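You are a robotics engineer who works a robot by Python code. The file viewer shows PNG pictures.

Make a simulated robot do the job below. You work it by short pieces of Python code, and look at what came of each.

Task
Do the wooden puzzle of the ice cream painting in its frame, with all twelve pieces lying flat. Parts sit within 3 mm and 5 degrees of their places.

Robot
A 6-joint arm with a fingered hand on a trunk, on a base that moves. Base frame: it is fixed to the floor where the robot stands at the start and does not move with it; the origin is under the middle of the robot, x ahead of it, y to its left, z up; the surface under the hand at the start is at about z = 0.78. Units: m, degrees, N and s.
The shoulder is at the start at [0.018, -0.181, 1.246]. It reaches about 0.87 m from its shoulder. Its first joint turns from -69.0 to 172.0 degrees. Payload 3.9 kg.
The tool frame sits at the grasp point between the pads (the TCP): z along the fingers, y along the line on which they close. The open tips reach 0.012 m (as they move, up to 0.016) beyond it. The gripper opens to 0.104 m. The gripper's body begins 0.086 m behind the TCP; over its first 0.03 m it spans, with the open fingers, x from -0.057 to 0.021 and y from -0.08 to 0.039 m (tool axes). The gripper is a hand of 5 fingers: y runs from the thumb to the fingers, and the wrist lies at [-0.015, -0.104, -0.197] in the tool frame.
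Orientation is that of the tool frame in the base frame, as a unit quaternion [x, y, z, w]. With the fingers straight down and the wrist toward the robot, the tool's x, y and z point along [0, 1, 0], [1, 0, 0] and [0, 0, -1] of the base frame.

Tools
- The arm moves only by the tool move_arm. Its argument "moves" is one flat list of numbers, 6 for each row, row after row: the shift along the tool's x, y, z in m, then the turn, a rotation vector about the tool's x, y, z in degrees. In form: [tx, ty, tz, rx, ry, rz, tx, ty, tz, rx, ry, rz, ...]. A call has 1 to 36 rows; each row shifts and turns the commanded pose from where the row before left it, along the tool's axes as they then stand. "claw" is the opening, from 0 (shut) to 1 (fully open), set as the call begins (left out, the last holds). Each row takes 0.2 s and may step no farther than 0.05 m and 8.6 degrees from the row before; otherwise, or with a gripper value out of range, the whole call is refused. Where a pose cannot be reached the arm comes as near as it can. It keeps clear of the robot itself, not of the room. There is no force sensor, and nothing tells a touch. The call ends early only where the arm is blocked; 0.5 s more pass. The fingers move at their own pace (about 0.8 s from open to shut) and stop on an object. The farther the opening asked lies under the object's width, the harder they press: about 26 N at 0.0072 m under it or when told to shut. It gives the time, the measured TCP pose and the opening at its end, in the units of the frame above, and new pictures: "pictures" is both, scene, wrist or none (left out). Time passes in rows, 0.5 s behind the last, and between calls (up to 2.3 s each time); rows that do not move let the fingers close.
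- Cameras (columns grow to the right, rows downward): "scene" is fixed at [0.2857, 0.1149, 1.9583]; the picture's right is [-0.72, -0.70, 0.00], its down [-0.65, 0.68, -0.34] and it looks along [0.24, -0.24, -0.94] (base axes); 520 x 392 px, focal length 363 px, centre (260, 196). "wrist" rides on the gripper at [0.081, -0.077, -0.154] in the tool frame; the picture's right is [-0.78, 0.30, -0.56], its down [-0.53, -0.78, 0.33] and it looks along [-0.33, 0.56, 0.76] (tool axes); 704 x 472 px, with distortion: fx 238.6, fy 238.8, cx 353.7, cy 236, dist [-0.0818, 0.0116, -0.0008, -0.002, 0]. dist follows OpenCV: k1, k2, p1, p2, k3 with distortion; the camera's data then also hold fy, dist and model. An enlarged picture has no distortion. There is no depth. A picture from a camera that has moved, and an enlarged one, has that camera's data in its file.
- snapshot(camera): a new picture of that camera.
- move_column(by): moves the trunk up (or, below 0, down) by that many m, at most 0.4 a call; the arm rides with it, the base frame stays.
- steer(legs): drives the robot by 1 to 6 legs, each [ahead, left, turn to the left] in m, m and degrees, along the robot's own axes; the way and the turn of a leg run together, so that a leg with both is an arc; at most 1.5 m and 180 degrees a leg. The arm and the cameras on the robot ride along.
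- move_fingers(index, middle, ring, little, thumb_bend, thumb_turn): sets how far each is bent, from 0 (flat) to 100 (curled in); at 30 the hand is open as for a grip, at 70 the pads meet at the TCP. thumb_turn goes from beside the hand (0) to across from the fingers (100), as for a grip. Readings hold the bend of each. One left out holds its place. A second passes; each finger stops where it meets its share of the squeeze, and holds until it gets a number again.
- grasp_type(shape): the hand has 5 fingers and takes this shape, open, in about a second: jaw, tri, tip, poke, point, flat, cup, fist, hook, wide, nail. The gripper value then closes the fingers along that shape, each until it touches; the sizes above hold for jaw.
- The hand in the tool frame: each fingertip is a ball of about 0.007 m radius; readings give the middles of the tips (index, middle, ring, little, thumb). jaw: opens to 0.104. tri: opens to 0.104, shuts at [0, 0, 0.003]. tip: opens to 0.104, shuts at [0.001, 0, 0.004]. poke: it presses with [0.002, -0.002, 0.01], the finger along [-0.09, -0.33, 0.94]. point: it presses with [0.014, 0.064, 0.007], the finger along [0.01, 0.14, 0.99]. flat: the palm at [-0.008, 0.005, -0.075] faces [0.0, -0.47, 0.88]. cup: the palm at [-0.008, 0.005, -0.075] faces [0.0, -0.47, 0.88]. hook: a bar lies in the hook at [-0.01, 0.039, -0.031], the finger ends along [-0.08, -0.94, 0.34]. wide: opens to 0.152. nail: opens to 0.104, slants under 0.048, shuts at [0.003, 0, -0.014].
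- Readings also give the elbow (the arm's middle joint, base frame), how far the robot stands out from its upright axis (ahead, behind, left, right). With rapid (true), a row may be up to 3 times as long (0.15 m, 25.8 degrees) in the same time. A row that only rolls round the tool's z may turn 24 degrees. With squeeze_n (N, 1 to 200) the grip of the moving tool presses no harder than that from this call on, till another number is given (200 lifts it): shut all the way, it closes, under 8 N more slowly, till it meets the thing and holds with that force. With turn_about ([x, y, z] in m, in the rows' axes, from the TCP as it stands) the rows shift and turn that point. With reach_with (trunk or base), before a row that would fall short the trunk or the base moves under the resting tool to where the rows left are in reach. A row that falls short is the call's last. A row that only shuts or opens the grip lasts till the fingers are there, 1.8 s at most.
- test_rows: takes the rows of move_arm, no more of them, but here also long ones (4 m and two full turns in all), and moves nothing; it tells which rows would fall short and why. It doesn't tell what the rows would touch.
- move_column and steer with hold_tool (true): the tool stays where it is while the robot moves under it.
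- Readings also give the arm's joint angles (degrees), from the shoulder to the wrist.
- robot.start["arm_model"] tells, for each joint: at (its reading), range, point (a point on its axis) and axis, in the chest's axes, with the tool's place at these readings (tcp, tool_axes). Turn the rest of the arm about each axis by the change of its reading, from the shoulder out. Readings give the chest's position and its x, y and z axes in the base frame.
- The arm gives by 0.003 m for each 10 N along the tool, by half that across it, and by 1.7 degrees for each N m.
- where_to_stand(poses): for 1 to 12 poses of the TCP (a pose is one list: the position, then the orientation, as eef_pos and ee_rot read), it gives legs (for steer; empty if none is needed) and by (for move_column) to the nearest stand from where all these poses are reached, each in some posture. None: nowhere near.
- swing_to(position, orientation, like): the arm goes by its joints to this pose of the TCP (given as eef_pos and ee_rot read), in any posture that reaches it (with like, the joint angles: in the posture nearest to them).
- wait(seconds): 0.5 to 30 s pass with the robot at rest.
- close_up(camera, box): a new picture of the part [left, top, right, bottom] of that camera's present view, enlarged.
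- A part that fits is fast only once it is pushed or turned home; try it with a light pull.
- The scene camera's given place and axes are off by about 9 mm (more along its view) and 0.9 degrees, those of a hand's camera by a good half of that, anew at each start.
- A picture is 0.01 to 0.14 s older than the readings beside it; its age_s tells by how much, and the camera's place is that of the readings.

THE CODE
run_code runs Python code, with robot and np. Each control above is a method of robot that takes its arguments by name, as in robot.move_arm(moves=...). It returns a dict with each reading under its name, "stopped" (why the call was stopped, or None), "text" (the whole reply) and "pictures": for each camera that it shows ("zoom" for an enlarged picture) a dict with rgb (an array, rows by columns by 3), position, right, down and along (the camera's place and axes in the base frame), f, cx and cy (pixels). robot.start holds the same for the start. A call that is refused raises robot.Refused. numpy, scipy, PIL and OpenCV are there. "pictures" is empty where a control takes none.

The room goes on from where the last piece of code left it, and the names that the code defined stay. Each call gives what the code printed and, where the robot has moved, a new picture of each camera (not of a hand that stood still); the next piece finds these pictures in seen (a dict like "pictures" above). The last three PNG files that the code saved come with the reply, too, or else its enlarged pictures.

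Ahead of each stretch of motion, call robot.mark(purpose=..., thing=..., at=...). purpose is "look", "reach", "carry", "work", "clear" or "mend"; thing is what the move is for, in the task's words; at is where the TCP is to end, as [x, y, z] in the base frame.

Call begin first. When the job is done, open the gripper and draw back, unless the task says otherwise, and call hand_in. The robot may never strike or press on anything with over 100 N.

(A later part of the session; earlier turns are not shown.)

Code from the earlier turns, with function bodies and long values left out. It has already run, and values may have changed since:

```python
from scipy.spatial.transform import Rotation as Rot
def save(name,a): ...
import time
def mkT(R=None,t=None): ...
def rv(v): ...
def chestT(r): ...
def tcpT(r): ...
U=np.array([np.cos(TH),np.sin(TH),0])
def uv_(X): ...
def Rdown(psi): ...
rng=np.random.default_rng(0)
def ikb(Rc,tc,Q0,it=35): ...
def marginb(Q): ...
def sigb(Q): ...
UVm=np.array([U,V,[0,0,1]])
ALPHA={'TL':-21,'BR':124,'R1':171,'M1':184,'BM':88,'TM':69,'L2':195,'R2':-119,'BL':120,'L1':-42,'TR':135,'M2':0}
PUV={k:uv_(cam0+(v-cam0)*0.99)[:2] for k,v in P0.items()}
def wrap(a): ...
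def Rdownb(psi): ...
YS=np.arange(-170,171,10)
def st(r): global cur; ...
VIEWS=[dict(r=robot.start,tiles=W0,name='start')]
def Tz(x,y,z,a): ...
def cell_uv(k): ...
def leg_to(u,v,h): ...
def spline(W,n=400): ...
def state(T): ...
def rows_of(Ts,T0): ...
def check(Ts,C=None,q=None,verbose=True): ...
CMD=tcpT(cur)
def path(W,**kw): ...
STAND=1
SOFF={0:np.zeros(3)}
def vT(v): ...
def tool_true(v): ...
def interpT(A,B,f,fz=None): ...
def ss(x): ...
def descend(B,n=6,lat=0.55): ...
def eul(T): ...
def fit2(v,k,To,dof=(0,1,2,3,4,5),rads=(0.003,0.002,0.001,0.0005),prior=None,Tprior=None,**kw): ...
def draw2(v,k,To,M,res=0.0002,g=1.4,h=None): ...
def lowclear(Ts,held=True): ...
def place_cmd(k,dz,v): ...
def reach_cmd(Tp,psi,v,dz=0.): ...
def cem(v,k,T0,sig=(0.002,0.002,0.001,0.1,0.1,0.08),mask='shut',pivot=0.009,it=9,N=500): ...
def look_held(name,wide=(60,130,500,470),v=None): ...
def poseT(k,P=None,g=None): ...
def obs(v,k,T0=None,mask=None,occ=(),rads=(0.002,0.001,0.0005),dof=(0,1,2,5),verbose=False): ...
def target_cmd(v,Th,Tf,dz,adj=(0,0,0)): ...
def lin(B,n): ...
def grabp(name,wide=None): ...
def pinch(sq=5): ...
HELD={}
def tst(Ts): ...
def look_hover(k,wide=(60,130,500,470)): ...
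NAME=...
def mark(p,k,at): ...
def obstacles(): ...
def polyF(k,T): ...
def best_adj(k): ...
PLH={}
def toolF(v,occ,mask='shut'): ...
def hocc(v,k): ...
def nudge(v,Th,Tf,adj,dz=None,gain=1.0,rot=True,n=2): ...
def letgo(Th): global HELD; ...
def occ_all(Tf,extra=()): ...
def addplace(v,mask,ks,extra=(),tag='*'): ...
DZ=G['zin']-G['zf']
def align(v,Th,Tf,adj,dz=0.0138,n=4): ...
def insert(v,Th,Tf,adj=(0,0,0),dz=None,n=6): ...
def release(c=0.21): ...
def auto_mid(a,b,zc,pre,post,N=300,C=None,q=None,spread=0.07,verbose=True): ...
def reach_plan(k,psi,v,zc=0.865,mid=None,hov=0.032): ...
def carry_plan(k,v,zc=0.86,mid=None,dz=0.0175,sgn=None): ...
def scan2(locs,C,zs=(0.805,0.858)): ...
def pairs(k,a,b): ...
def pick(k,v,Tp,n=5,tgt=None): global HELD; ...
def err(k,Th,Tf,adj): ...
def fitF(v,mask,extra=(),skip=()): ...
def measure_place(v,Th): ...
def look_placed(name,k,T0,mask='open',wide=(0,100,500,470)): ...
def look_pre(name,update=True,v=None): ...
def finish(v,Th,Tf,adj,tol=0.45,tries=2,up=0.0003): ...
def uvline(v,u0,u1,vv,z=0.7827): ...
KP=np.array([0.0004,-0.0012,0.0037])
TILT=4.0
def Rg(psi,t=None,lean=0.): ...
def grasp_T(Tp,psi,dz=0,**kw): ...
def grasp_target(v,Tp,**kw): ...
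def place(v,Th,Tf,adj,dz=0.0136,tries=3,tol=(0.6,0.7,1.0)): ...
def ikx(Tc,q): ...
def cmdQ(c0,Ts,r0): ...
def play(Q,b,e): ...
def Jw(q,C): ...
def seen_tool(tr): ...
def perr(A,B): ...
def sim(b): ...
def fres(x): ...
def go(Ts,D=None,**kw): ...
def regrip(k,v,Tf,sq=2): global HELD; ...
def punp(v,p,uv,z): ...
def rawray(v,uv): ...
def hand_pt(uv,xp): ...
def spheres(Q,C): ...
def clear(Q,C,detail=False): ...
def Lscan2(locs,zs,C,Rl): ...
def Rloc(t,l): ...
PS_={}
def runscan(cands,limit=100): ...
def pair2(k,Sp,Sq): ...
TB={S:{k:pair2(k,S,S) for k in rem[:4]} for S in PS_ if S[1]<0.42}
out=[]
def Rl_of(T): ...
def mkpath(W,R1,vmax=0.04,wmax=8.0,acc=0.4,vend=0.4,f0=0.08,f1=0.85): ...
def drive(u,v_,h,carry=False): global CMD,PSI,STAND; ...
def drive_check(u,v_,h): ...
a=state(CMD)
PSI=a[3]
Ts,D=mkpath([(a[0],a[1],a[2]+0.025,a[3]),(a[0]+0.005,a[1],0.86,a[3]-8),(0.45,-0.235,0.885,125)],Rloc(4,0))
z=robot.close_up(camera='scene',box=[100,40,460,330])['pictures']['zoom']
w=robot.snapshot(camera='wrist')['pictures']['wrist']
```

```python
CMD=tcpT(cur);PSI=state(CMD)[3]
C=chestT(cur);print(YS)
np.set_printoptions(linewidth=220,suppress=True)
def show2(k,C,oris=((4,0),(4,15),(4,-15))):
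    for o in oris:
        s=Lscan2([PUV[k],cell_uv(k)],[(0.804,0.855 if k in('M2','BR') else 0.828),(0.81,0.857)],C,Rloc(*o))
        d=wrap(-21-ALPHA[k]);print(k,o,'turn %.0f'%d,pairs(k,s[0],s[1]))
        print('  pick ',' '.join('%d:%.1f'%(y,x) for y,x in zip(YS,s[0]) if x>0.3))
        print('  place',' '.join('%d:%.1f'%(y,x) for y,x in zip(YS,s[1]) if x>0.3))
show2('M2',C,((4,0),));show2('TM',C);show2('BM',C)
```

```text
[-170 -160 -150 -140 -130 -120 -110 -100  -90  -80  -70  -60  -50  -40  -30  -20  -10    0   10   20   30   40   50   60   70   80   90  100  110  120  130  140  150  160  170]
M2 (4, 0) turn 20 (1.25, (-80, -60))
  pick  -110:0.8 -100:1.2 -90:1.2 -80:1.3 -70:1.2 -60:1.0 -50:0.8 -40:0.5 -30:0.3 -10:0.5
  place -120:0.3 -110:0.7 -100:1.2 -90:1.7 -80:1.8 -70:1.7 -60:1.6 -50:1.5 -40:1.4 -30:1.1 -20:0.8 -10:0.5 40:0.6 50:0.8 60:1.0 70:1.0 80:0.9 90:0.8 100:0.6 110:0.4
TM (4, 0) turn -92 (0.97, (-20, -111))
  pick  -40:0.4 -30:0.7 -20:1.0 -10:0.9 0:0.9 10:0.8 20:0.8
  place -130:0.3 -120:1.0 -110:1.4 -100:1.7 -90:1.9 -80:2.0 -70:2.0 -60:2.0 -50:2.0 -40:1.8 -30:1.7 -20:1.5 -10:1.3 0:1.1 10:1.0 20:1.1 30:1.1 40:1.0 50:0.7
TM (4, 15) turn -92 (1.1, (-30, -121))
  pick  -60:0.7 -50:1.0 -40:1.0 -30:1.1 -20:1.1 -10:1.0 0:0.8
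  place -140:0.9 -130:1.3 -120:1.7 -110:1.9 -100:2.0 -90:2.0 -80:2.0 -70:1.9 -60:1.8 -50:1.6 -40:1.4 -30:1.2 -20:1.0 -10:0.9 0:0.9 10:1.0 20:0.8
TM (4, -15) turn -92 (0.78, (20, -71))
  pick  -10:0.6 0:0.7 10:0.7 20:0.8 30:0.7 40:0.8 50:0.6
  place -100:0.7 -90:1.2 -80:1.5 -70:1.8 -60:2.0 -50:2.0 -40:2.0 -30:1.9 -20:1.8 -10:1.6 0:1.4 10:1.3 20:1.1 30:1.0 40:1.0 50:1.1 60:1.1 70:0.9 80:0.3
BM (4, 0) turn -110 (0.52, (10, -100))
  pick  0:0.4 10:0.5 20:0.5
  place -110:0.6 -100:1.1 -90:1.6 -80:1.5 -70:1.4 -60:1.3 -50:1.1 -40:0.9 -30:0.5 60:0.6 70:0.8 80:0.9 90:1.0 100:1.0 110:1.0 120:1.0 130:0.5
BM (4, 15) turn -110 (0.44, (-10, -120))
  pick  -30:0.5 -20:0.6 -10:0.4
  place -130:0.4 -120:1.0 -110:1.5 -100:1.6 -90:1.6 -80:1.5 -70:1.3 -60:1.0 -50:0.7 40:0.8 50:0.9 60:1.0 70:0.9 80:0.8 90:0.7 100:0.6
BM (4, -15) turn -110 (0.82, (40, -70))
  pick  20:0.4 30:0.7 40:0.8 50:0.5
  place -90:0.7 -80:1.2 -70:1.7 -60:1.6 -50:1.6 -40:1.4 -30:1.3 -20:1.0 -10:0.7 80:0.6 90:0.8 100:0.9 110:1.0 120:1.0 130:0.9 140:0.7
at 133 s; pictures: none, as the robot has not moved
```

```python
print([(v['name'],round(v['r']['gripper_width'],4)) for v in VIEWS if v['name'].startswith(('hov','at'))])
v=grabp('standB')
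B=reach_cmd(poseT('M2'),-70,v,0.032);b=state(B);b[3]=-70;a=state(CMD);print(a,b)
pre=[(a[0],a[1],a[2],a[3])];post=[(b[0],b[1],0.868,b[3]+4),(b[0],b[1],b[2]+0.012,b[3]),tuple(b)]
mid=auto_mid(a,b,0.88,pre,post)
Ts,D=mkpath([(m[0],m[1],m[2],a[3]+(b[3]-a[3])*m[3]) for m in mid]+post,np.eye(3));Q=check(Ts);print(lowclear(Ts,False));print(D.round(3));tst(Ts)
```

```text
[('hovTR', 0.0357), ('atTR', 0.0357), ('at2TR', 0.034), ('at3TR', 0.0316), ('hovL1', 0.0236), ('atL1', 0.0236), ('hovL2', 0.0223), ('atL2', 0.0223), ('hovR2', 0.0241), ('atR2', 0.0241), ('hovBL', 0.022), ('atBL', 0.022), ('atBL', 0.022)]
[  0.388  -0.142   0.885 110.085] [  0.437  -0.521   0.836 -70.   ]
mid [[0.564, -0.227, 0.88, 0.289], [0.591, -0.362, 0.88, 0.734]] cost 2.47 margin 33.6 clear 0.028 sig 0.047 len 0.53
n 30 ik True margin 35.7 sig 0.047 maxstep 11.6 {'right': 0.028, 'candle': 0.057} qend [-21.  57.   0.  66.  22. -45.  86.]
{'M2': np.float64(0.017)}
[[  0.397  -0.146   0.884 107.483]
 [  0.414  -0.155   0.884 102.214]
 [  0.433  -0.166   0.883  95.741]
 [  0.452  -0.176   0.883  89.165]
 [  0.47   -0.187   0.882  82.483]
 [  0.486  -0.199   0.882  75.698]
 [  0.501  -0.21    0.882  68.811]
 [  0.515  -0.222   0.881  61.828]
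 [  0.527  -0.234   0.881  54.753]
 [  0.538  -0.246   0.881  47.595]
 [  0.547  -0.259   0.88   40.366]
 [  0.555  -0.272   0.88   33.079]
 [  0.56   -0.285   0.88   25.751]
 [  0.563  -0.299   0.879  18.403]
 [  0.565  -0.313   0.879  11.058]
 [  0.564  -0.327   0.879   3.741]
 [  0.562  -0.342   0.878  -3.52 ]
 [  0.557  -0.358   0.878 -10.694]
 [  0.551  -0.374   0.877 -17.752]
 [  0.543  -0.391   0.877 -24.667]
 [  0.533  -0.409   0.876 -31.411]
 [  0.521  -0.427   0.874 -37.954]
 [  0.507  -0.446   0.873 -44.273]
 [  0.491  -0.465   0.87  -50.359]
 [  0.474  -0.483   0.868 -56.131]
 [  0.458  -0.499   0.864 -61.029]
 [  0.447  -0.511   0.859 -65.081]
 [  0.44   -0.518   0.852 -68.174]
 [  0.437  -0.521   0.842 -69.795]
 [  0.437  -0.521   0.836 -70.   ]]
every row is in reach
at 133 s; pictures: scene, wrist, 1784_zoom.png, 1785_zoom.png
```

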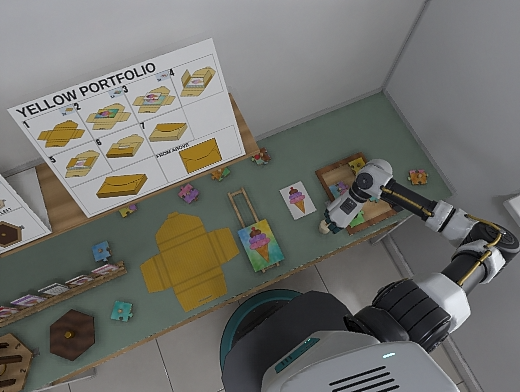

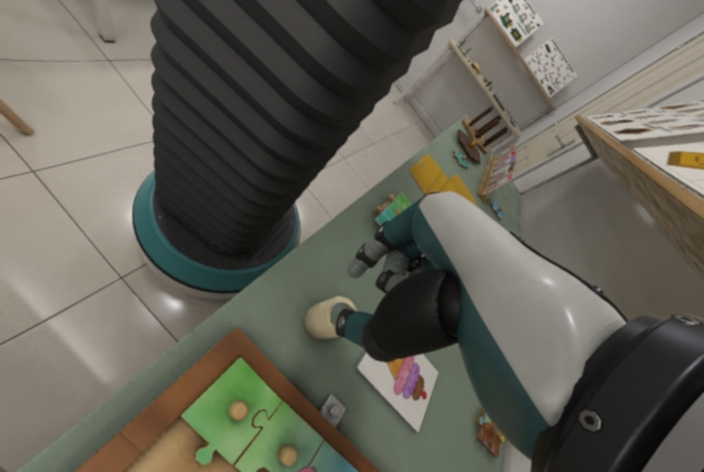

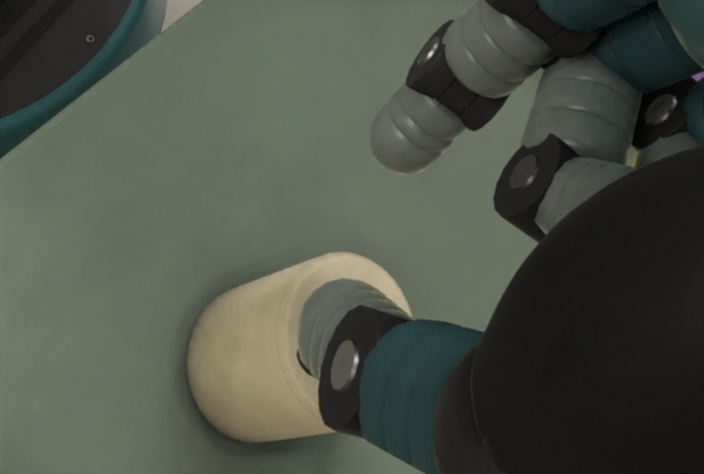

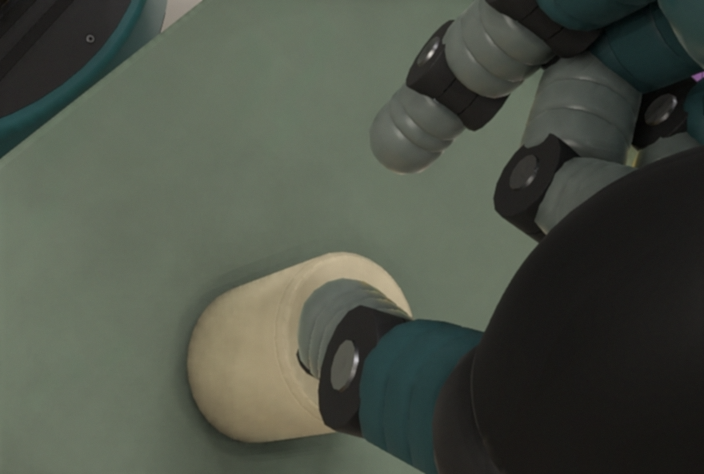

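```python
def hover_cmd(k,psi,v,hov=0.032,lean=0.):
    B=grasp_T(poseT(k),psi,hov,lean=lean);B[:3,3]+=CMD[:3,3]-tool_true(v)[:3,3];b=state(B);b[3]=psi;return B,b
B,b=hover_cmd('M2',-70,v)
post=[(b[0],b[1],0.868,b[3]+4),(b[0],b[1],b[2]+0.012,b[3]),tuple(b)]
Ts,D=mkpath([(m[0],m[1],m[2],a[3]+(b[3]-a[3])*m[3]) for m in mid]+post,Rloc(4,0));Q=check(Ts)
if tst(Ts):
    mark('reach','M2',B[:3,3]-[0,0,0.032]);go(Ts,D,claw=0.22)
    v,Tp,M=look_hover('M2');save('a.png',draw2(v,'M2',Tp,M))
```

```text
n 30 ik True margin 35.7 sig 0.043 maxstep 13.0 {'right': 0.033, 'candle': 0.057} qend [-23.  55.   0.  67.  14. -45.  92.]
every row is in reach
t 139.7 uvz [ 0.436 -0.522  0.835] psi -70.15 tilt 4.01 w 0.0212 q [-25.4, 56.7, 0.0, 69.8, 13.8, -45.1, 95.4] chest [0.109, 0.1166, 1.3466] stopped None
   meas-cmd (tool) mm [-0.7    0.974  1.56 ] deg [-0.013  0.03   0.148]
piece [ 435.3  -521.3   793.3   -20.87] map [ 437.2  -520.3   791.5   -20.95] 140 0.052 in tool [ 1.827 -4.068 43.709]
at 140 s; pictures: scene, wrist, a.png
```

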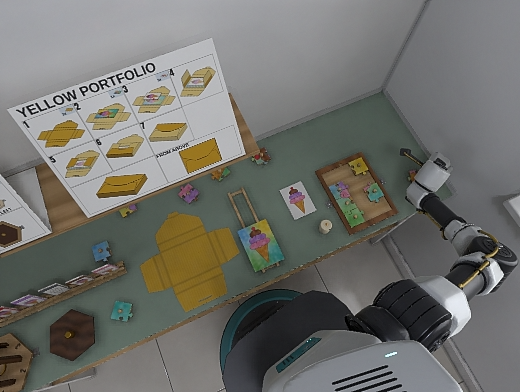

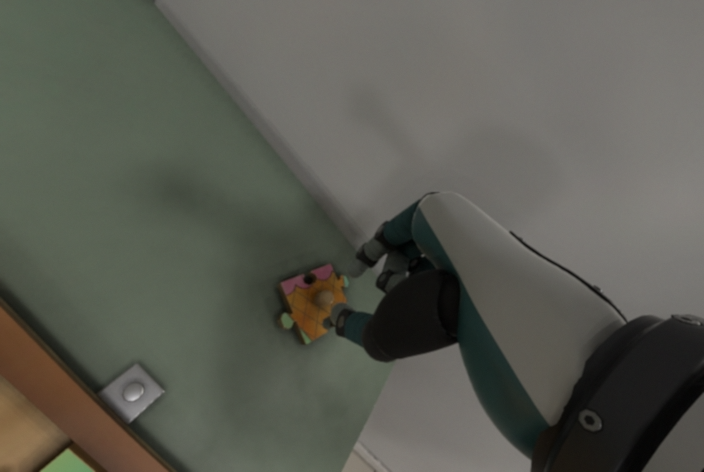

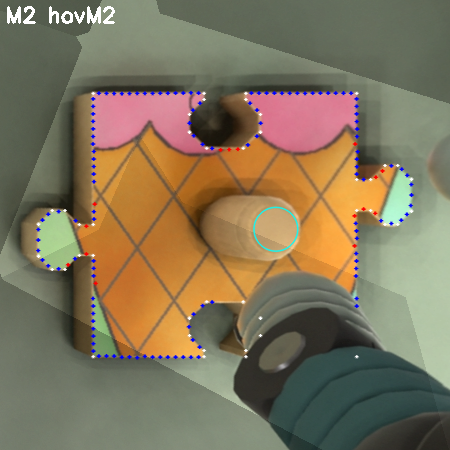

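```python
v,Th,M=pick('M2',v,Tp);save('a.png',draw2(v,'M2',Th,M));save('b.png',v['tiles'][0]['rgb'])
```

```text
t 141.2 uvz [ 0.438 -0.522  0.806] psi -70.15 tilt 3.90 w 0.0212 q [-17.2, 50.3, 0.0, 61.3, 9.6, -42.2, 89.4] chest [0.1091, 0.1167, 1.3466] stopped None
   meas-cmd (tool) mm [-0.611  1.415 -0.13 ] deg [0.009 0.095 0.152]
at: knob in tool [-1.608  0.195  1.356] 61 0.038
t 142.0 uvz [ 0.436 -0.524  0.807] psi -70.15 tilt 3.90 w 0.0212 q [-18.0, 50.8, 0.0, 61.6, 10.0, -42.0, 89.8] chest [0.1091, 0.1167, 1.3466] stopped None
   meas-cmd (tool) mm [-1.074  2.428  0.757] deg [0.009 0.095 0.152]
at: knob in tool [ 2.473 -2.366  5.952] 115 0.052
t 142.7 uvz [ 0.437 -0.522  0.805] psi -70.15 tilt 3.90 w 0.0212 q [-17.4, 50.4, 0.0, 61.3, 9.7, -42.0, 89.5] chest [0.1092, 0.1167, 1.3466] stopped None
   meas-cmd (tool) mm [-2.069  1.311  0.143] deg [0.009 0.095 0.152]
at: knob in tool [ 0.985 -1.776  4.48 ] 112 0.055
t 143.9 uvz [ 0.436 -0.523  0.805] psi -70.15 tilt 3.90 w 0.0066 q [-17.4, 50.4, 0.0, 61.2, 9.7, -42.0, 89.5] chest [0.1091, 0.1166, 1.3466] stopped None
[68.0, 95.0, 97.0, 98.0, 65.0, 100.0] [  0.    8.2   4.2   0.2 -14.    1.8]
held [ 436.1 -520.3  791.3  -20.8] tilt [ 0.004 -0.419] 110 0.047 sd [0.026 0.109 0.164 0.128 0.201 0.087] 
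 slip [-0.529  1.023  0.663] [-0.009 -0.423  0.066] in tool [ 1.254 -3.51  13.217] axis [-0.309  3.717]
at 144 s; pictures: scene, wrist, a.png, b.png
```

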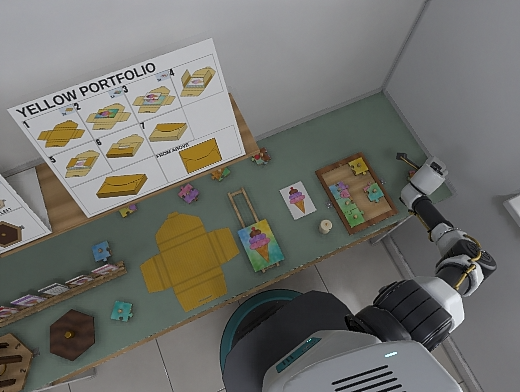

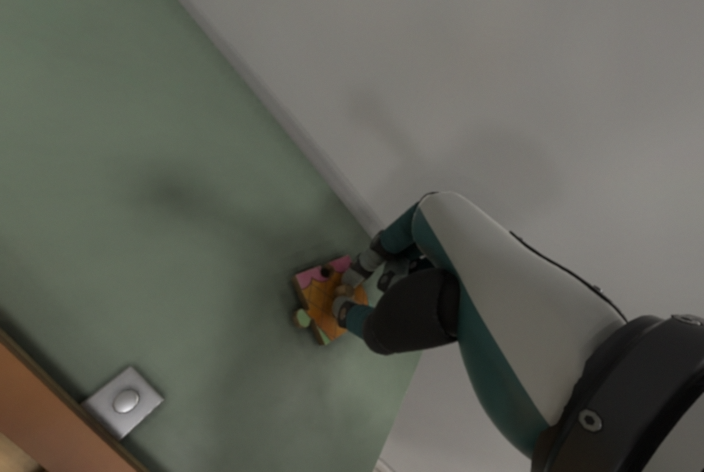

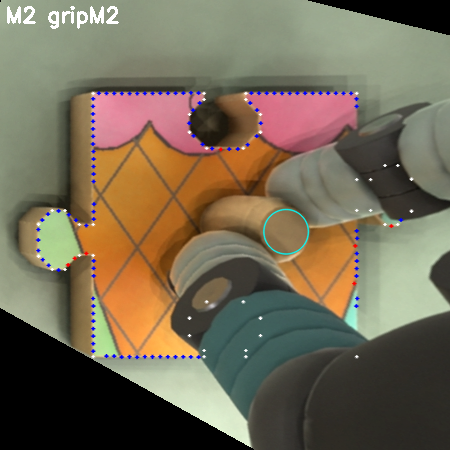

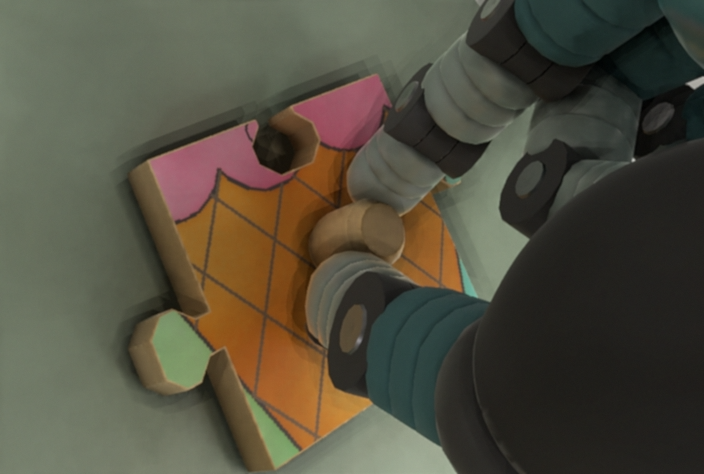

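```python
def pick(k,v,Tp,n=5,tgt=None):
    global HELD
    obs(v,k,Tp,mask='open',rads=(0.0008,0.0005))
    B=grasp_target(v,Tp) if tgt is None else tgt(v,Tp);go(descend(B,n,0.55))
    for tr in range(3):
        v=grabp('at'+k);T0=Tz(*Tp[:3,3],eul(Tp)[2])
        T1=cem(v,k,T0,sig=(0.002,0.002,0.0015,0.002,0.002,0.01),mask='open',it=7);res=[]
        for S in (Tz(*T1[:3,3],eul(T1)[2]),T0):
            T,M,r_,sd=fit2(v,k,S,dof=(0,1,2,5),mask='open',prior=np.array([0.004,0.004,0.002,1,1,1]),rads=(0.0012,0.0008,0.0005));res.append(((np.abs(r_)<0.2).sum(),T,M,r_))
        _,T,M,r_=max(res,key=lambda x:x[0])
        X=np.linalg.inv(tool_true(v))@T;e=(X@[0,0,0.0095,1])[:3]*1000;print('at: knob in tool',e,[x[0] for x in res],np.median(np.abs(r_)).round(3))
        d=e-KP*1000
        if _<70: print('POOR FIT');return v,T,M
        if abs(d[0])<0.8 and abs(d[2])<1.2 and abs(d[1])<2.5:break
        if tr==2 or np.abs(d).max()>3:print('OFF');return v,T,M
        go(lin(CMD@mkT(t=d/1000*[0.8,0.4,0.7]),2))
    pinch();HELD=dict(k=k,Tc=np.linalg.inv(vT(v))@T,at=e)
    v,Th,M=look_held('grip'+k,wide=None);HELD['Tc']=np.linalg.inv(vT(v))@Th;HELD['T']=np.linalg.inv(tool_true(v))@Th
    return v,Th,M
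B=place_cmd('M2',0.0175,v);b=state(B);a=state(CMD);print(a,b)
Ts,D=carry_plan('M2',v,zc=0.857,mid=[(a[0]+(b[0]-a[0])*0.33,a[1]+(b[1]-a[1])*0.33,0.857,0.35),(a[0]+(b[0]-a[0])*0.67,a[1]+(b[1]-a[1])*0.67,0.857,0.7)])
print(D.round(3))
if tst(Ts):
    mark('carry','M2',B[:3,3]-[0,0,0.014]);go(Ts,D)
    v,Th,Tf,adj=look_pre('preM2');print(err('M2',Th,Tf,adj))
```

```text
[  0.438  -0.521   0.806 -70.   ] [  0.461  -0.291   0.826 -50.24 ]
n 13 ik True margin 28.7 sig 0.045 maxstep 9.6 {'right': 0.028, 'table': 0.049} qend [-26.  37.   0.  99.  -9. -61.  84.]
{'L2': np.float64(0.008), 'R2': np.float64(0.007)} end [  0.461  -0.291   0.826 -50.24 ]
[[  0.438  -0.521   0.818 -69.952]
 [  0.439  -0.516   0.843 -69.126]
 [  0.442  -0.485   0.856 -66.233]
 [  0.445  -0.449   0.857 -63.315]
 [  0.448  -0.414   0.857 -60.366]
 [  0.452  -0.383   0.857 -57.689]
 [  0.454  -0.355   0.857 -55.416]
 [  0.457  -0.331   0.857 -53.53 ]
 [  0.459  -0.31    0.856 -51.965]
 [  0.46   -0.294   0.853 -50.646]
 [  0.461  -0.291   0.84  -50.254]
 [  0.461  -0.291   0.831 -50.24 ]
 [  0.461  -0.291   0.826 -50.24 ]]
every row is in reach
t 147.3 uvz [ 0.46  -0.292  0.827] psi -50.33 tilt 3.91 w 0.006 q [-26.5, 37.0, 0.0, 99.6, -9.0, -60.9, 84.7] chest [0.1087, 0.1185, 1.3461] stopped None
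   meas-cmd (tool) mm [-1.2   -0.018 -1.107] deg [-0.182  0.011  0.091]
held [ 458.4  -291.1   812.8    -0.58] tilt [-0.771 -0.172] 113 0.047 sd [0.027 0.104 0.159 0.128 0.21  0.089] 
 slip [ 0.2   -0.774 -0.314] [-0.582 -0.034  0.458] in tool [ 0.901 -2.815 13.578] axis [0.041 3.252]
   F scores [14668, 8107, 7914, 5592, 5536] frame [ 484.   -292.3   794.4    -1.04] [-0.06  -0.123] 279 0.028 sd [0.05  0.025 0.022]
PIECE in cell: mm [ 1.323  0.719 18.406] deg [-0.71  -0.049  0.453]
   TR [-0.05 -0.43  0.16] 151 0.085;   L1 [0.57 0.39 0.4 ] 161 0.044;   L2 [0.35 0.21 0.86] 158 0.027;   BL [-0.41 -0.43 -0.54] 154 0.026;
aim [ 0.111  0.213 -0.298] gaps there {'F': 43.81, 'L2': 0.64, 'R2': 0.62} now {'F': 43.44, 'L2': 0.57, 'R2': -0.87}
(array([1.217, 0.44 , 0.752]), array([-0.71 , -0.049]), np.float64(18.40574906245285))
at 147 s; pictures: scene, wrist, a.png
```

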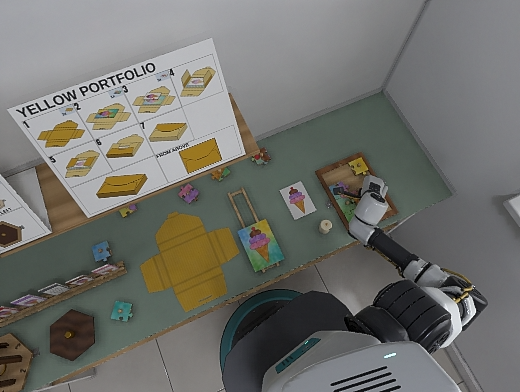

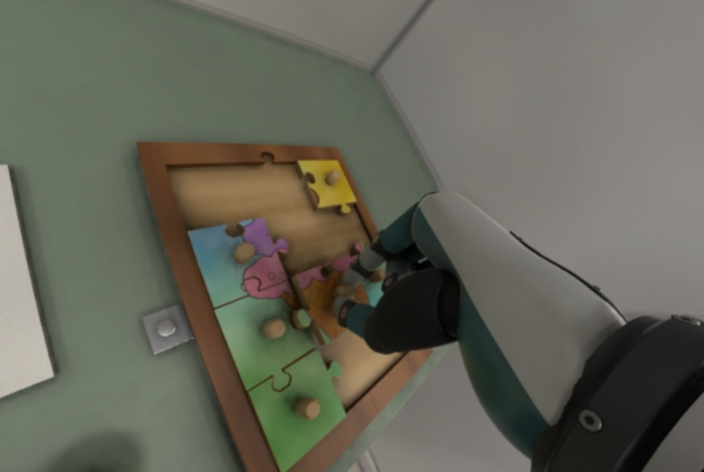

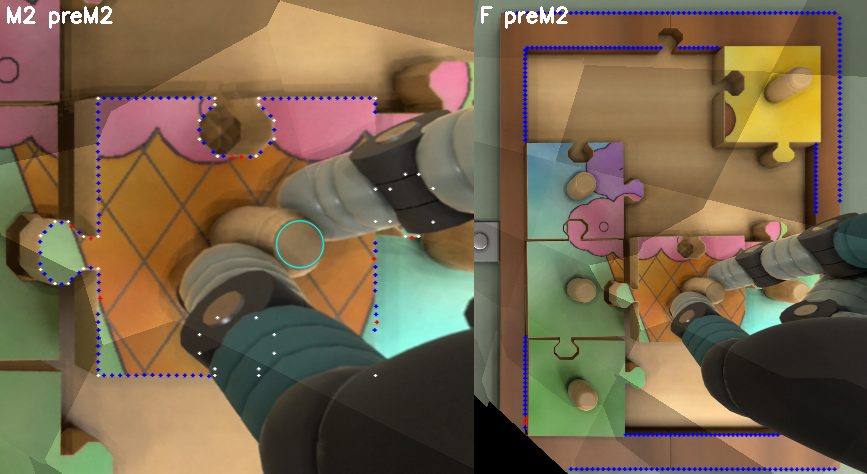

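```python
def align(v,Th,Tf,adj,dz=0.0138,n=4,**kw):
    B=target_cmd(v,Th,Tf,dz,adj);Ts=[interpT(CMD,B,ss(s*1.3),ss(s)) for s in np.linspace(0,1,n+1)[1:]];return go(Ts,**kw)
r=align(v,Th,Tf,adj,dz=0.0140,n=3,squeeze_n=2);print(r['bend'])
v,Th,Tf,adj=look_pre('pre2M2');print(err('M2',Th,Tf,adj))
```

```text
t 148.4 uvz [ 0.459 -0.294  0.822] psi -50.70 tilt 3.24 w 0.0051 q [-26.2, 36.9, 0.0, 98.7, -8.3, -60.3, 84.8] chest [0.1087, 0.1186, 1.3461] stopped None
   meas-cmd (tool) mm [-1.584  1.133 -0.585] deg [-0.095 -0.151 -0.32 ]
[66.0, 96.0, 98.0, 99.0, 65.0, 100.0]
held [ 457.  -291.1  807.5   -3.5] tilt [2.324 0.499] 112 0.037 sd [0.026 0.11  0.154 0.12  0.193 0.086] 
 slip [ 0.279  0.444 -0.254] [ 2.291  0.356 -2.48 ] in tool [ 1.401 -2.988 13.823] axis [-1.254  5.168]
   F scores [15179, 8533, 8061, 5699, 5553] frame [ 483.3  -291.6   794.4    -0.98] [ 0.026 -0.036] 319 0.032 sd [0.051 0.023 0.021]
PIECE in cell: mm [ 0.547  0.059 13.182] deg [ 2.296  0.534 -2.519]
   TR [-0.05 -0.44  0.14] 149 0.091;   L1 [0.57 0.38 0.4 ] 160 0.05;   L2 [0.35 0.2  0.88] 151 0.025;   BL [-0.41 -0.43 -0.55] 152 0.026;
aim [ 0.121  0.2   -0.296] gaps there {'F': 43.82, 'L2': 0.63, 'R2': 0.61} now {'F': 43.43, 'L2': -0.55, 'R2': -0.15}
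(array([ 0.386,  0.072, -2.223]), array([2.296, 0.534]), np.float64(13.18219397235243))
at 148 s; pictures: scene, wrist, a.png
```

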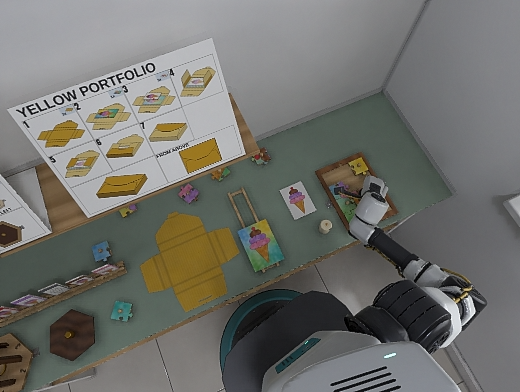

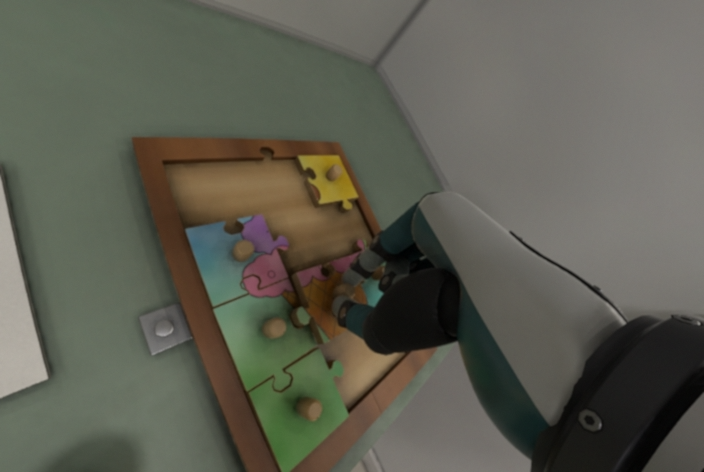

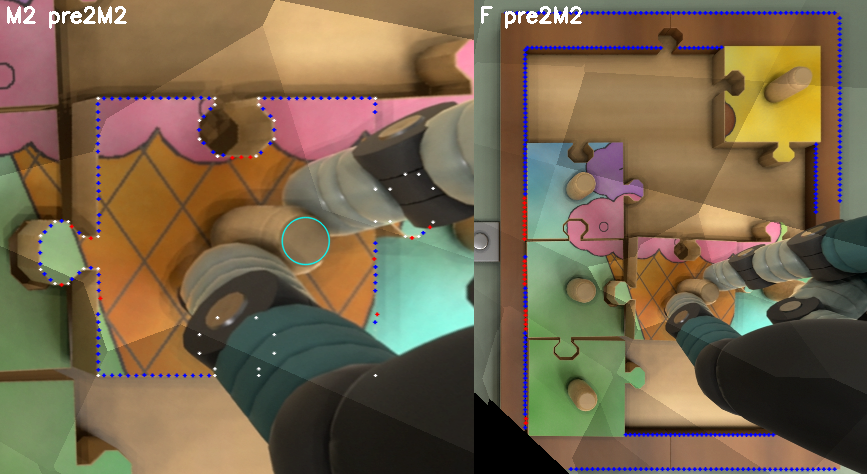

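```python
v,Th,Tf,adj,ok=place(v,Th,Tf,adj,dz=0.0140,tries=2)
print(ok,err('M2',Th,Tf,adj))
```

```text
ERR [ 0.386  0.072 -2.223] [2.296 0.534] 13.18
t 149.3 uvz [ 0.457 -0.293  0.821] psi -49.02 tilt 5.27 w 0.0058 q [-26.7, 35.8, 0.0, 98.4, -11.9, -59.0, 84.3] chest [0.1086, 0.1188, 1.3461] stopped None
   meas-cmd (tool) mm [-2.551  0.744  1.072] deg [0.013 0.119 0.309]
held [ 456.2  -290.    808.1    -1.89] tilt [-0.234  0.801] 114 0.033 sd [0.026 0.108 0.154 0.119 0.198 0.084] 
 slip [-0.538  0.12  -0.015] [-0.464  1.188 -0.035] in tool [ 1.088 -3.441 13.804] axis [-0.068  5.635]
   F scores [14948, 9243, 8359, 5300, 5186] frame [ 484.  -291.   795.1   -1.1] [ 0.008 -0.152] 323 0.035 sd [0.049 0.023 0.021]
PIECE in cell: mm [-0.799  0.491 13.062] deg [-0.244  0.953 -0.785]
   TR [-0.08 -0.45  0.13] 149 0.086;   L1 [0.53 0.36 0.4 ] 163 0.051;   L2 [0.3  0.18 0.89] 154 0.021;   BL [-0.44 -0.47 -0.54] 151 0.035;
aim [ 0.125  0.185 -0.296] gaps there {'F': 43.84, 'L2': 0.61, 'R2': 0.59} now {'F': 43.51, 'L2': -0.2, 'R2': 0.14}
ERR [-1.012  0.285 -0.489] [-0.244  0.953] 13.06
t 150.1 uvz [ 0.458 -0.293  0.82 ] psi -48.36 tilt 5.37 w 0.0058 q [-27.4, 36.3, 0.0, 98.4, -11.9, -57.4, 85.1] chest [0.1086, 0.1186, 1.3461] stopped None
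   meas-cmd (tool) mm [-2.537 -0.029  1.167] deg [0.297 0.259 0.064]
held [ 455.4  -291.6   805.6    -1.26] tilt [0.097 0.363] 114 0.042 sd [0.026 0.109 0.156 0.119 0.195 0.083] 
 slip [-0.02  -0.033 -0.038] [-0.05   0.122 -0.042] in tool [ 1.051 -3.434 13.843] axis [0.056 5.681]
   F scores [13314, 8256, 7133, 5326, 5062] frame [ 482.4  -292.1   792.7    -1.15] [-0.028  0.008] 306 0.036 sd [0.05  0.025 0.022]
PIECE in cell: mm [-0.039 -0.015 12.833] deg [ 0.125  0.355 -0.115]
   TR [-0.06 -0.46  0.15] 148 0.085;   L1 [0.56 0.34 0.4 ] 163 0.058;   L2 [0.33 0.16 0.88] 159 0.025;   BL [-0.42 -0.5  -0.53] 150 0.031;
aim [ 0.126  0.177 -0.282] gaps there {'F': 43.84, 'L2': 0.58, 'R2': 0.59} now {'F': 44.03, 'L2': 0.32, 'R2': 0.5}
ERR [-0.198 -0.18   0.167] [0.125 0.355] 12.83
t 151.6 uvz [ 0.458 -0.292  0.812] psi -48.36 tilt 5.46 w 0.0058 q [-26.2, 34.7, 0.0, 96.2, -13.0, -56.0, 84.4] chest [0.1087, 0.1186, 1.3461] stopped None
   meas-cmd (tool) mm [-1.504 -0.778 -0.431] deg [0.205 0.126 0.057]
held [ 458.7  -289.5   796.9    -1.31] tilt [-0.052 -0.067] 113 0.037 sd [0.027 0.109 0.156 0.12  0.209 0.081] 
 slip [ 0.058 -0.006  0.255] [-0.126 -0.326 -0.174] in tool [ 1.089 -3.365 13.594] axis [-0.097  5.369]
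   F scores [14760, 7745, 6203, 4396, 3890] frame [ 484.7  -290.6   793.4    -1.02] [-0.023 -0.088] 317 0.034 sd [0.051 0.022 0.021]
PIECE in cell: mm [0.82  0.639 3.469] deg [-0.029  0.022 -0.283]
   TR [-0.07 -0.46  0.17] 146 0.08;   L1 [0.56 0.38 0.39] 163 0.062;   L2 [0.35 0.33 0.7 ] 166 0.02;   BL [-0.42 -0.45 -0.54] 144 0.031;
aim [ 0.12   0.19  -0.287] gaps there {'F': 43.83, 'L2': 0.62, 'R2': 0.6} now {'F': 43.39, 'L2': 0.18, 'R2': -0.0}
True (array([0.698, 0.446, 0.004]), array([-0.029,  0.022]), np.float64(3.4687612294934667))
at 152 s; pictures: scene, wrist, a.png
```

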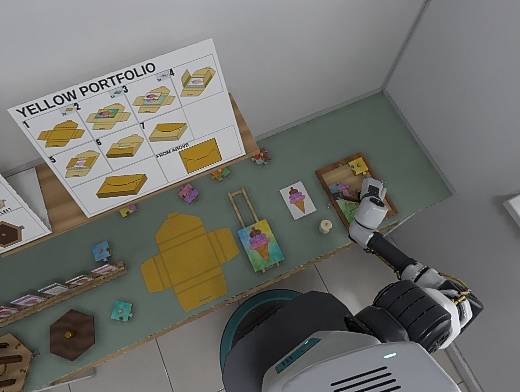

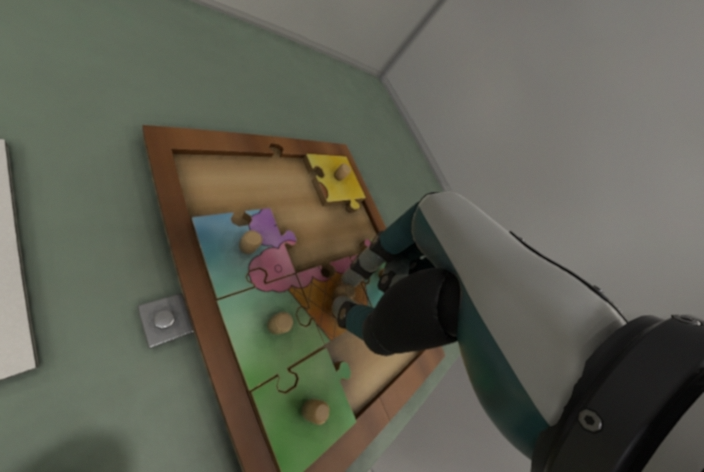

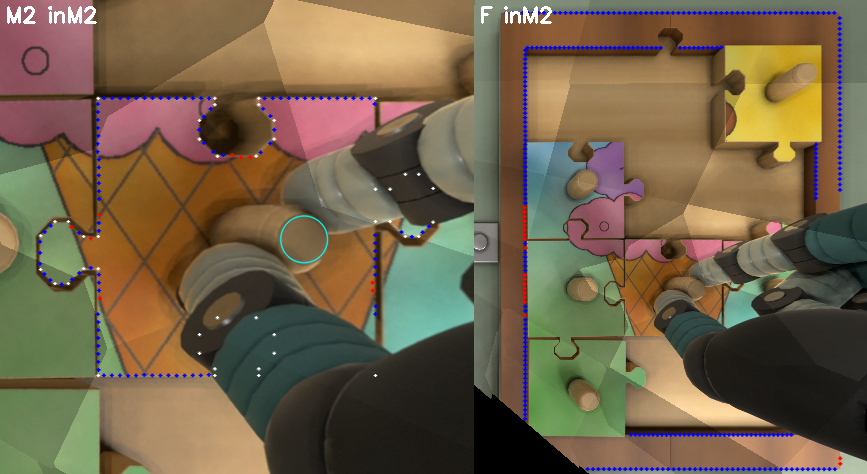

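```python
v,Th,Tf,adj=finish(v,Th,Tf,adj,tol=0.5,tries=1)
print(PLH['M2']);save('b.png',draw2(v,'F',Tf,None,0.0004) if False else v['tiles'][0]['rgb'])
```

```text
seat [0.698 0.446 0.004] [-0.029  0.022] 3.47
nudge [-0.7   -0.449  0.3  ] -0.004401433122627585
t 152.3 uvz [ 0.458 -0.293  0.812] psi -48.36 tilt 5.37 w 0.0058 q [-26.4, 35.0, 0.0, 96.3, -12.9, -56.0, 84.7] chest [0.1087, 0.1187, 1.3461] stopped None
   meas-cmd (tool) mm [-1.401  0.673 -0.087] deg [0.297 0.259 0.064]
held [ 457.8  -292.4   798.8    -1.17] tilt [-0.39   0.327] 113 0.04 sd [0.027 0.108 0.157 0.134 0.21  0.082] 
 slip [-0.072  0.012 -0.075] [-0.314  0.404  0.252] in tool [ 1.045 -3.43  13.663] axis [0.413 5.413]
   F scores [14754, 7979, 7828, 5381, 5195] frame [ 484.3  -292.7   794.7    -1.11] [-0.033 -0.085] 269 0.03 sd [0.05  0.026 0.021]
PIECE in cell: mm [ 0.416 -0.215  4.044] deg [-0.356  0.412 -0.06 ]
   TR [-0.06 -0.44  0.15] 149 0.085;   L1 [0.58 0.4  0.39] 163 0.064;   L2 [0.36 0.35 0.68] 166 0.019;   BL [-0.39 -0.42 -0.54] 144 0.03;
aim [ 0.113  0.209 -0.303] gaps there {'F': 43.81, 'L2': 0.65, 'R2': 0.62} now {'F': 43.77, 'L2': 0.58, 'R2': 0.22}
seat [ 0.266 -0.456  0.243] [-0.356  0.412] 4.04
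t 153.7 uvz [ 0.458 -0.293  0.812] psi -48.36 tilt 5.46 w 0.0213 q [-26.4, 35.0, 0.0, 96.3, -12.9, -56.0, 84.6] chest [0.1087, 0.1187, 1.3461] stopped None
   F scores [14631, 7782, 7644, 5504, 5286] free fit [ 0.287 -0.042  3.572] [ 0.165 -0.146  0.444] 0.056 | flat fit [ 0.314 -0.207] 0.43 0.062 112
[(array([ 0.314, -0.207,  0.428]), 112)]
at 154 s; pictures: scene, wrist, a.png, b.png
```

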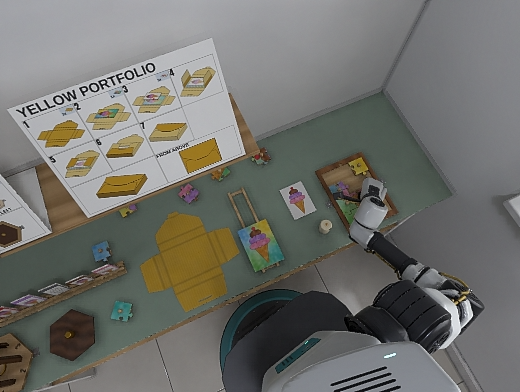

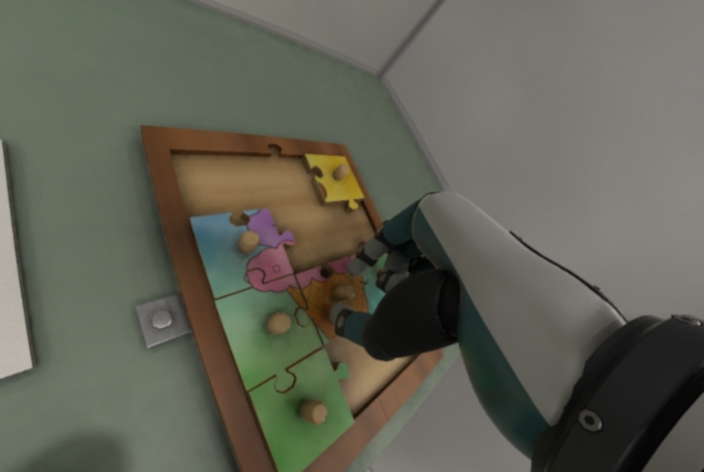

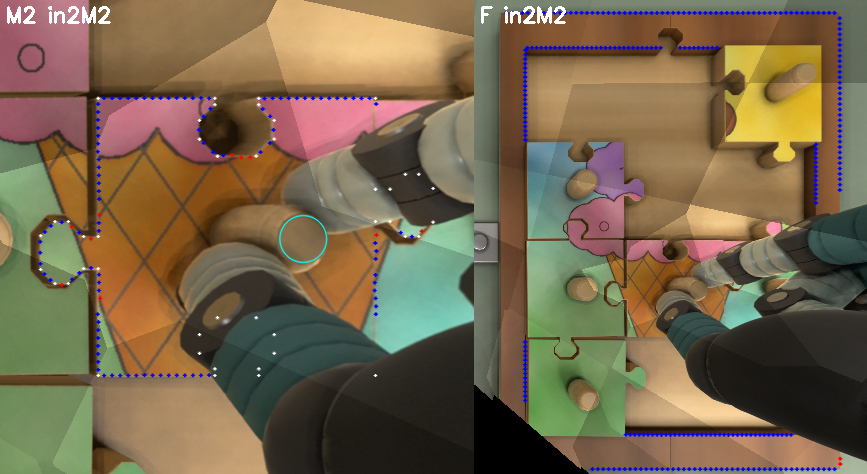

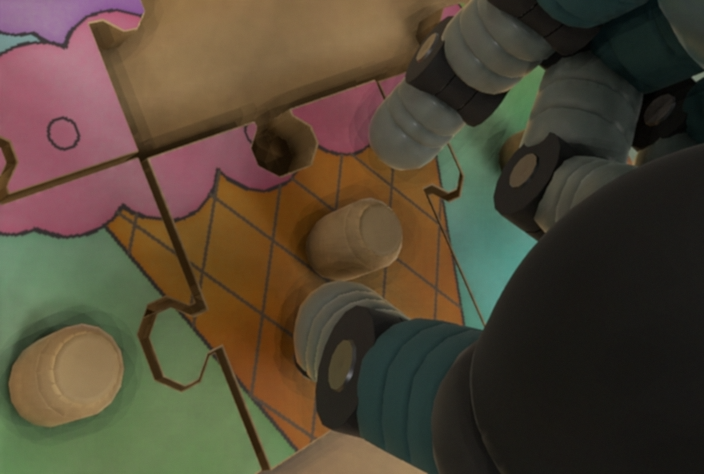

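```python
LOWBOX={'easel':([0.37,0.025],[0.68,0.155],0.818),'cards':([0.56,0.515],[0.61,1.2],0.870),'frame':([0.358,-0.392],[0.610,-0.192],0.798),'lid':([0.36,0.64],[0.54,0.82],0.83)}
def lowc(D,held,skip=()):
    # D[...,3] u,v,z -> dict of clearances of the fingertips / carried piece
    rad=0.040 if held else 0.033;bot=D[...,2]-(0.024 if held else 0.012);out={}
    for n,c,rr,h in obstacles():
        if n in skip:continue
        out[n]=np.maximum(np.linalg.norm(D[...,:2]-c,axis=-1)-rr-rad,bot-h)
    for n,(lo,hi,h) in LOWBOX.items():
        if n in skip:continue
        d=np.maximum(np.array(lo)-D[...,:2],D[...,:2]-np.array(hi));out[n]=np.maximum(np.linalg.norm(np.maximum(d,0),axis=-1)+np.minimum(d.max(-1),0)-rad,bot-h)
    return out
def plan(b,R1,up=0.022,dn=(0.014,),zc=0.857,held=False,skip=(),N=260,its=5,C=None,q=None,T0=None,psi0=None,want=0.028,seed=None,zmin=None,f0=0.1,f1=0.85,**kw):
    T0=CMD if T0 is None else T0;psi0=PSI if psi0 is None else psi0
    C=chestT(cur) if C is None else C;q=np.array(cur['joint angles']) if q is None else q;Ci=np.linalg.inv(C)
    a=state(T0);a[3]=psi0+wrap(a[3]-psi0);b=np.array(b,float);R0=Rl_of(T0);w=Rot.from_matrix(R0.T@R1).as_rotvec()
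    pre=[a+[0,0,up*0.7,0],a+[0,0,up*1.4,0]] if up else [];post=[b+[0,0,d,0] for d in dn]+[b];fs=(0.2,0.5,0.8);zmin=min(a[2]+up,b[2]+dn[-1]) if zmin is None else zmin
    def mk(x):
        x=x.reshape(3,4);return pre+[np.array([a[0]+(b[0]-a[0])*f+x[i,0],a[1]+(b[1]-a[1])*f+x[i,1],x[i,2],a[3]+(b[3]-a[3])*x[i,3]]) for i,f in enumerate(fs)]+post
    mu=np.array([[0,0,zc,f] for f in fs]).ravel() if seed is None else np.array(seed,float).ravel();sg=np.array([0.05,0.05,0.012,0.15]*3);best=None;m=56
    for it in range(its):
        X=mu+sg*rng.standard_normal((N,12));X[0]=mu
        if best is not None:X[1]=best[1]
        X[:,3::4]=np.maximum.accumulate(X[:,3::4].clip(0,1),axis=1);X[:,2::4]=X[:,2::4].clip(zmin,max(zc+0.03,a[2]))
        D=np.array([spline([a]+mk(x),m) for x in X]);ds=np.sqrt((np.linalg.norm(np.diff(D[:,:,:3],axis=1),axis=2)/0.04)**2+(np.diff(D[:,:,3],axis=1)/8)**2);S=np.concatenate([np.zeros((N,1)),np.cumsum(ds,1)],1);Fr=ss((S/S[:,-1:]-f0)/(f1-f0))
        Q=np.tile(q,(N,1));mm=np.full(N,99.);cl=np.zeros(N);clm=np.full(N,9.);s_=np.full(N,9.);good=np.ones(N,bool);trav=np.zeros(N)
        for j in range(1,m):
            d=D[:,j];Rc=Ci[:3,:3]@Rdownb(d[:,3]-21)@R0@Rot.from_rotvec(Fr[:,j,None]*w).as_matrix()
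            Qn,ok=ikb(Rc,(d[:,:3]@UVm)@Ci[:3,:3].T+Ci[:3,3],Q,5);dq=np.abs(Qn-Q);good&=ok&(dq.max(1)<30);trav+=np.linalg.norm(dq,axis=1);Q=np.where(good[:,None],Qn,Q)
            mm=np.minimum(mm,marginb(Q));c=clear(Q,C);clm=np.minimum(clm,c);cl+=np.maximum(0,1-c/want)**2*ds[:,j-1];s_=np.minimum(s_,sigb(Q))
        far=(np.linalg.norm(D[:,:,:2]-a[:2],axis=2)>0.012)&(np.linalg.norm(D[:,:,:2]-b[:2],axis=2)>0.012)
        lc=np.where(far,np.min(list(lowc(D,held,skip).values()),0),1).min(1);ht=np.where(far,D[:,:,2],1).min(1)
        cost=S[:,-1]*0.08+trav/300+8*np.maximum(0,1-s_/0.05)**2+8*np.maximum(0,1-mm/12)**2+cl+10*np.maximum(0,1-clm/want)**2+10*np.maximum(0,1-lc/0.014)**2+100*~good+10*np.maximum(0,(zmin-ht)/0.01)**2
        o=np.argsort(cost);i=o[0]
        if best is None or cost[i]<best[0]:best=(cost[i],X[i].copy(),mm[i],clm[i],s_[i],lc[i],S[i,-1])
        mu=X[o[:20]].mean(0);sg=X[o[:20]].std(0)+np.array([0.003,0.003,0.001,0.01]*3)
    print('plan cost %.2f margin %.1f clear %.3f sig %.3f low %.3f len %.1f'%(best[0],*best[2:]))
    return mk(best[1])
def rep(Ts,D,held,skip=()):
    check(Ts);Df=np.concatenate([np.linspace(x,y,5) for x,y in zip([state(CMD)]+list(D[:-1]),D)])
    print({k:round(float(x.min()),3) for k,x in lowc(Df,held,skip).items() if x.min()<0.02});print(D.round(3)[::2])
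B,b=hover_cmd('TM',-20,v,hov=0.024)
t0=time.time();W=plan(b,Rloc(4,0),up=0.025,dn=(0.012,),skip=('TM',));print(time.time()-t0)
Ts,D=mkpath(W,Rloc(4,0));rep(Ts,D,False);tst(Ts)
```

```text
plan cost 1.57 margin 26.8 clear 0.023 sig 0.059 low 0.015 len 10.8
5.0385308265686035
n 15 ik True margin 26.8 sig 0.059 maxstep 7.8 {'back': 0.023, 'shelf': 0.042, 'brk': 0.026, 'post': 0.039, 'table': 0.054} qend [ 34.   4.   0.  42. -23. -42.  42.]
{'TM': 0.008, 'L1': 0.016, 'L2': 0.011, 'M2': -0.013, 'R2': 0.014, 'frame': 0.002}
[[  0.459  -0.292   0.825 -48.27 ]
 [  0.503  -0.261   0.843 -44.294]
 [  0.56   -0.219   0.842 -38.856]
 [  0.616  -0.176   0.844 -33.791]
 [  0.673  -0.132   0.842 -29.204]
 [  0.718  -0.089   0.84  -24.46 ]
 [  0.745  -0.06    0.836 -21.188]
 [  0.755  -0.05    0.828 -20.   ]]
every row is in reach
at 154 s; pictures: scene, wrist
```

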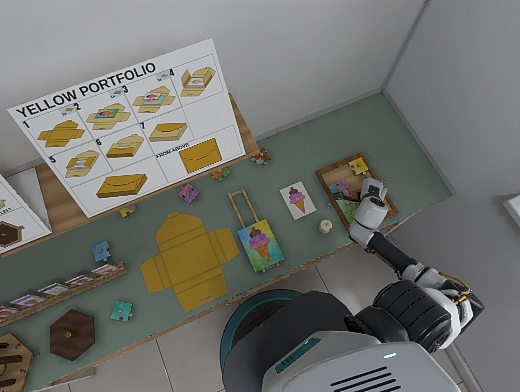

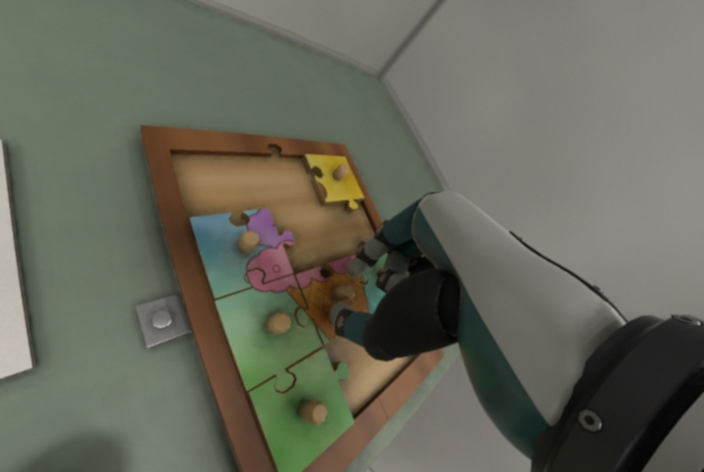

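```python
W[0]=W[0]*1.;W[1]=W[1]*1.;a=state(CMD)
W[0][2]=a[2]+0.025;W[1][2]=a[2]+0.048;W[2][2]=0.856;W[3][2]=0.852
Ts,D=mkpath(W,Rloc(4,0),acc=0.35);rep(Ts,D,False);print(D[:4].round(3))
if tst(Ts) and clear(check(Ts,verbose=False),chestT(cur)).min()>0.018:
    mark('reach','TM',B[:3,3]-[0,0,0.024]);go(Ts,D)
    v,Tp,M=look_hover('TM');save('a.png',draw2(v,'TM',Tp,M))
```

```text
n 15 ik True margin 26.8 sig 0.059 maxstep 8.3 {'back': 0.023, 'shelf': 0.042, 'brk': 0.026, 'post': 0.039, 'table': 0.054} qend [ 34.   4.   0.  42. -23. -42.  42.]
{'TM': 0.008, 'L2': 0.013, 'M2': -0.013, 'R2': 0.014, 'frame': 0.002}
[[  0.459  -0.292   0.825 -48.29 ]
 [  0.496  -0.266   0.857 -44.961]
 [  0.556  -0.222   0.855 -39.264]
 [  0.615  -0.177   0.849 -33.891]
 [  0.674  -0.131   0.843 -29.073]
 [  0.718  -0.088   0.84  -24.396]
 [  0.745  -0.06    0.836 -21.178]
 [  0.755  -0.05    0.828 -20.   ]]
[[  0.459  -0.292   0.825 -48.29 ]
 [  0.467  -0.286   0.85  -47.612]
 [  0.496  -0.266   0.857 -44.961]
 [  0.526  -0.244   0.857 -42.155]]
every row is in reach
t 157.8 uvz [ 0.753 -0.053  0.829] psi -20.18 tilt 4.00 w 0.021 q [33.1, 3.8, 0.0, 44.4, -23.1, -43.1, 41.1] chest [0.1129, 0.1194, 1.346] stopped None
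   meas-cmd (tool) mm [-3.547  0.202 -0.66 ] deg [-0.003 -0.067  0.176]
piece [753.2  -52.5  791.4   90.58] map [753.2  -52.2  791.5   90.58] 129 0.041 in tool [-0.444 -2.325 36.89 ]
at 158 s; pictures: scene, wrist, a.png
```

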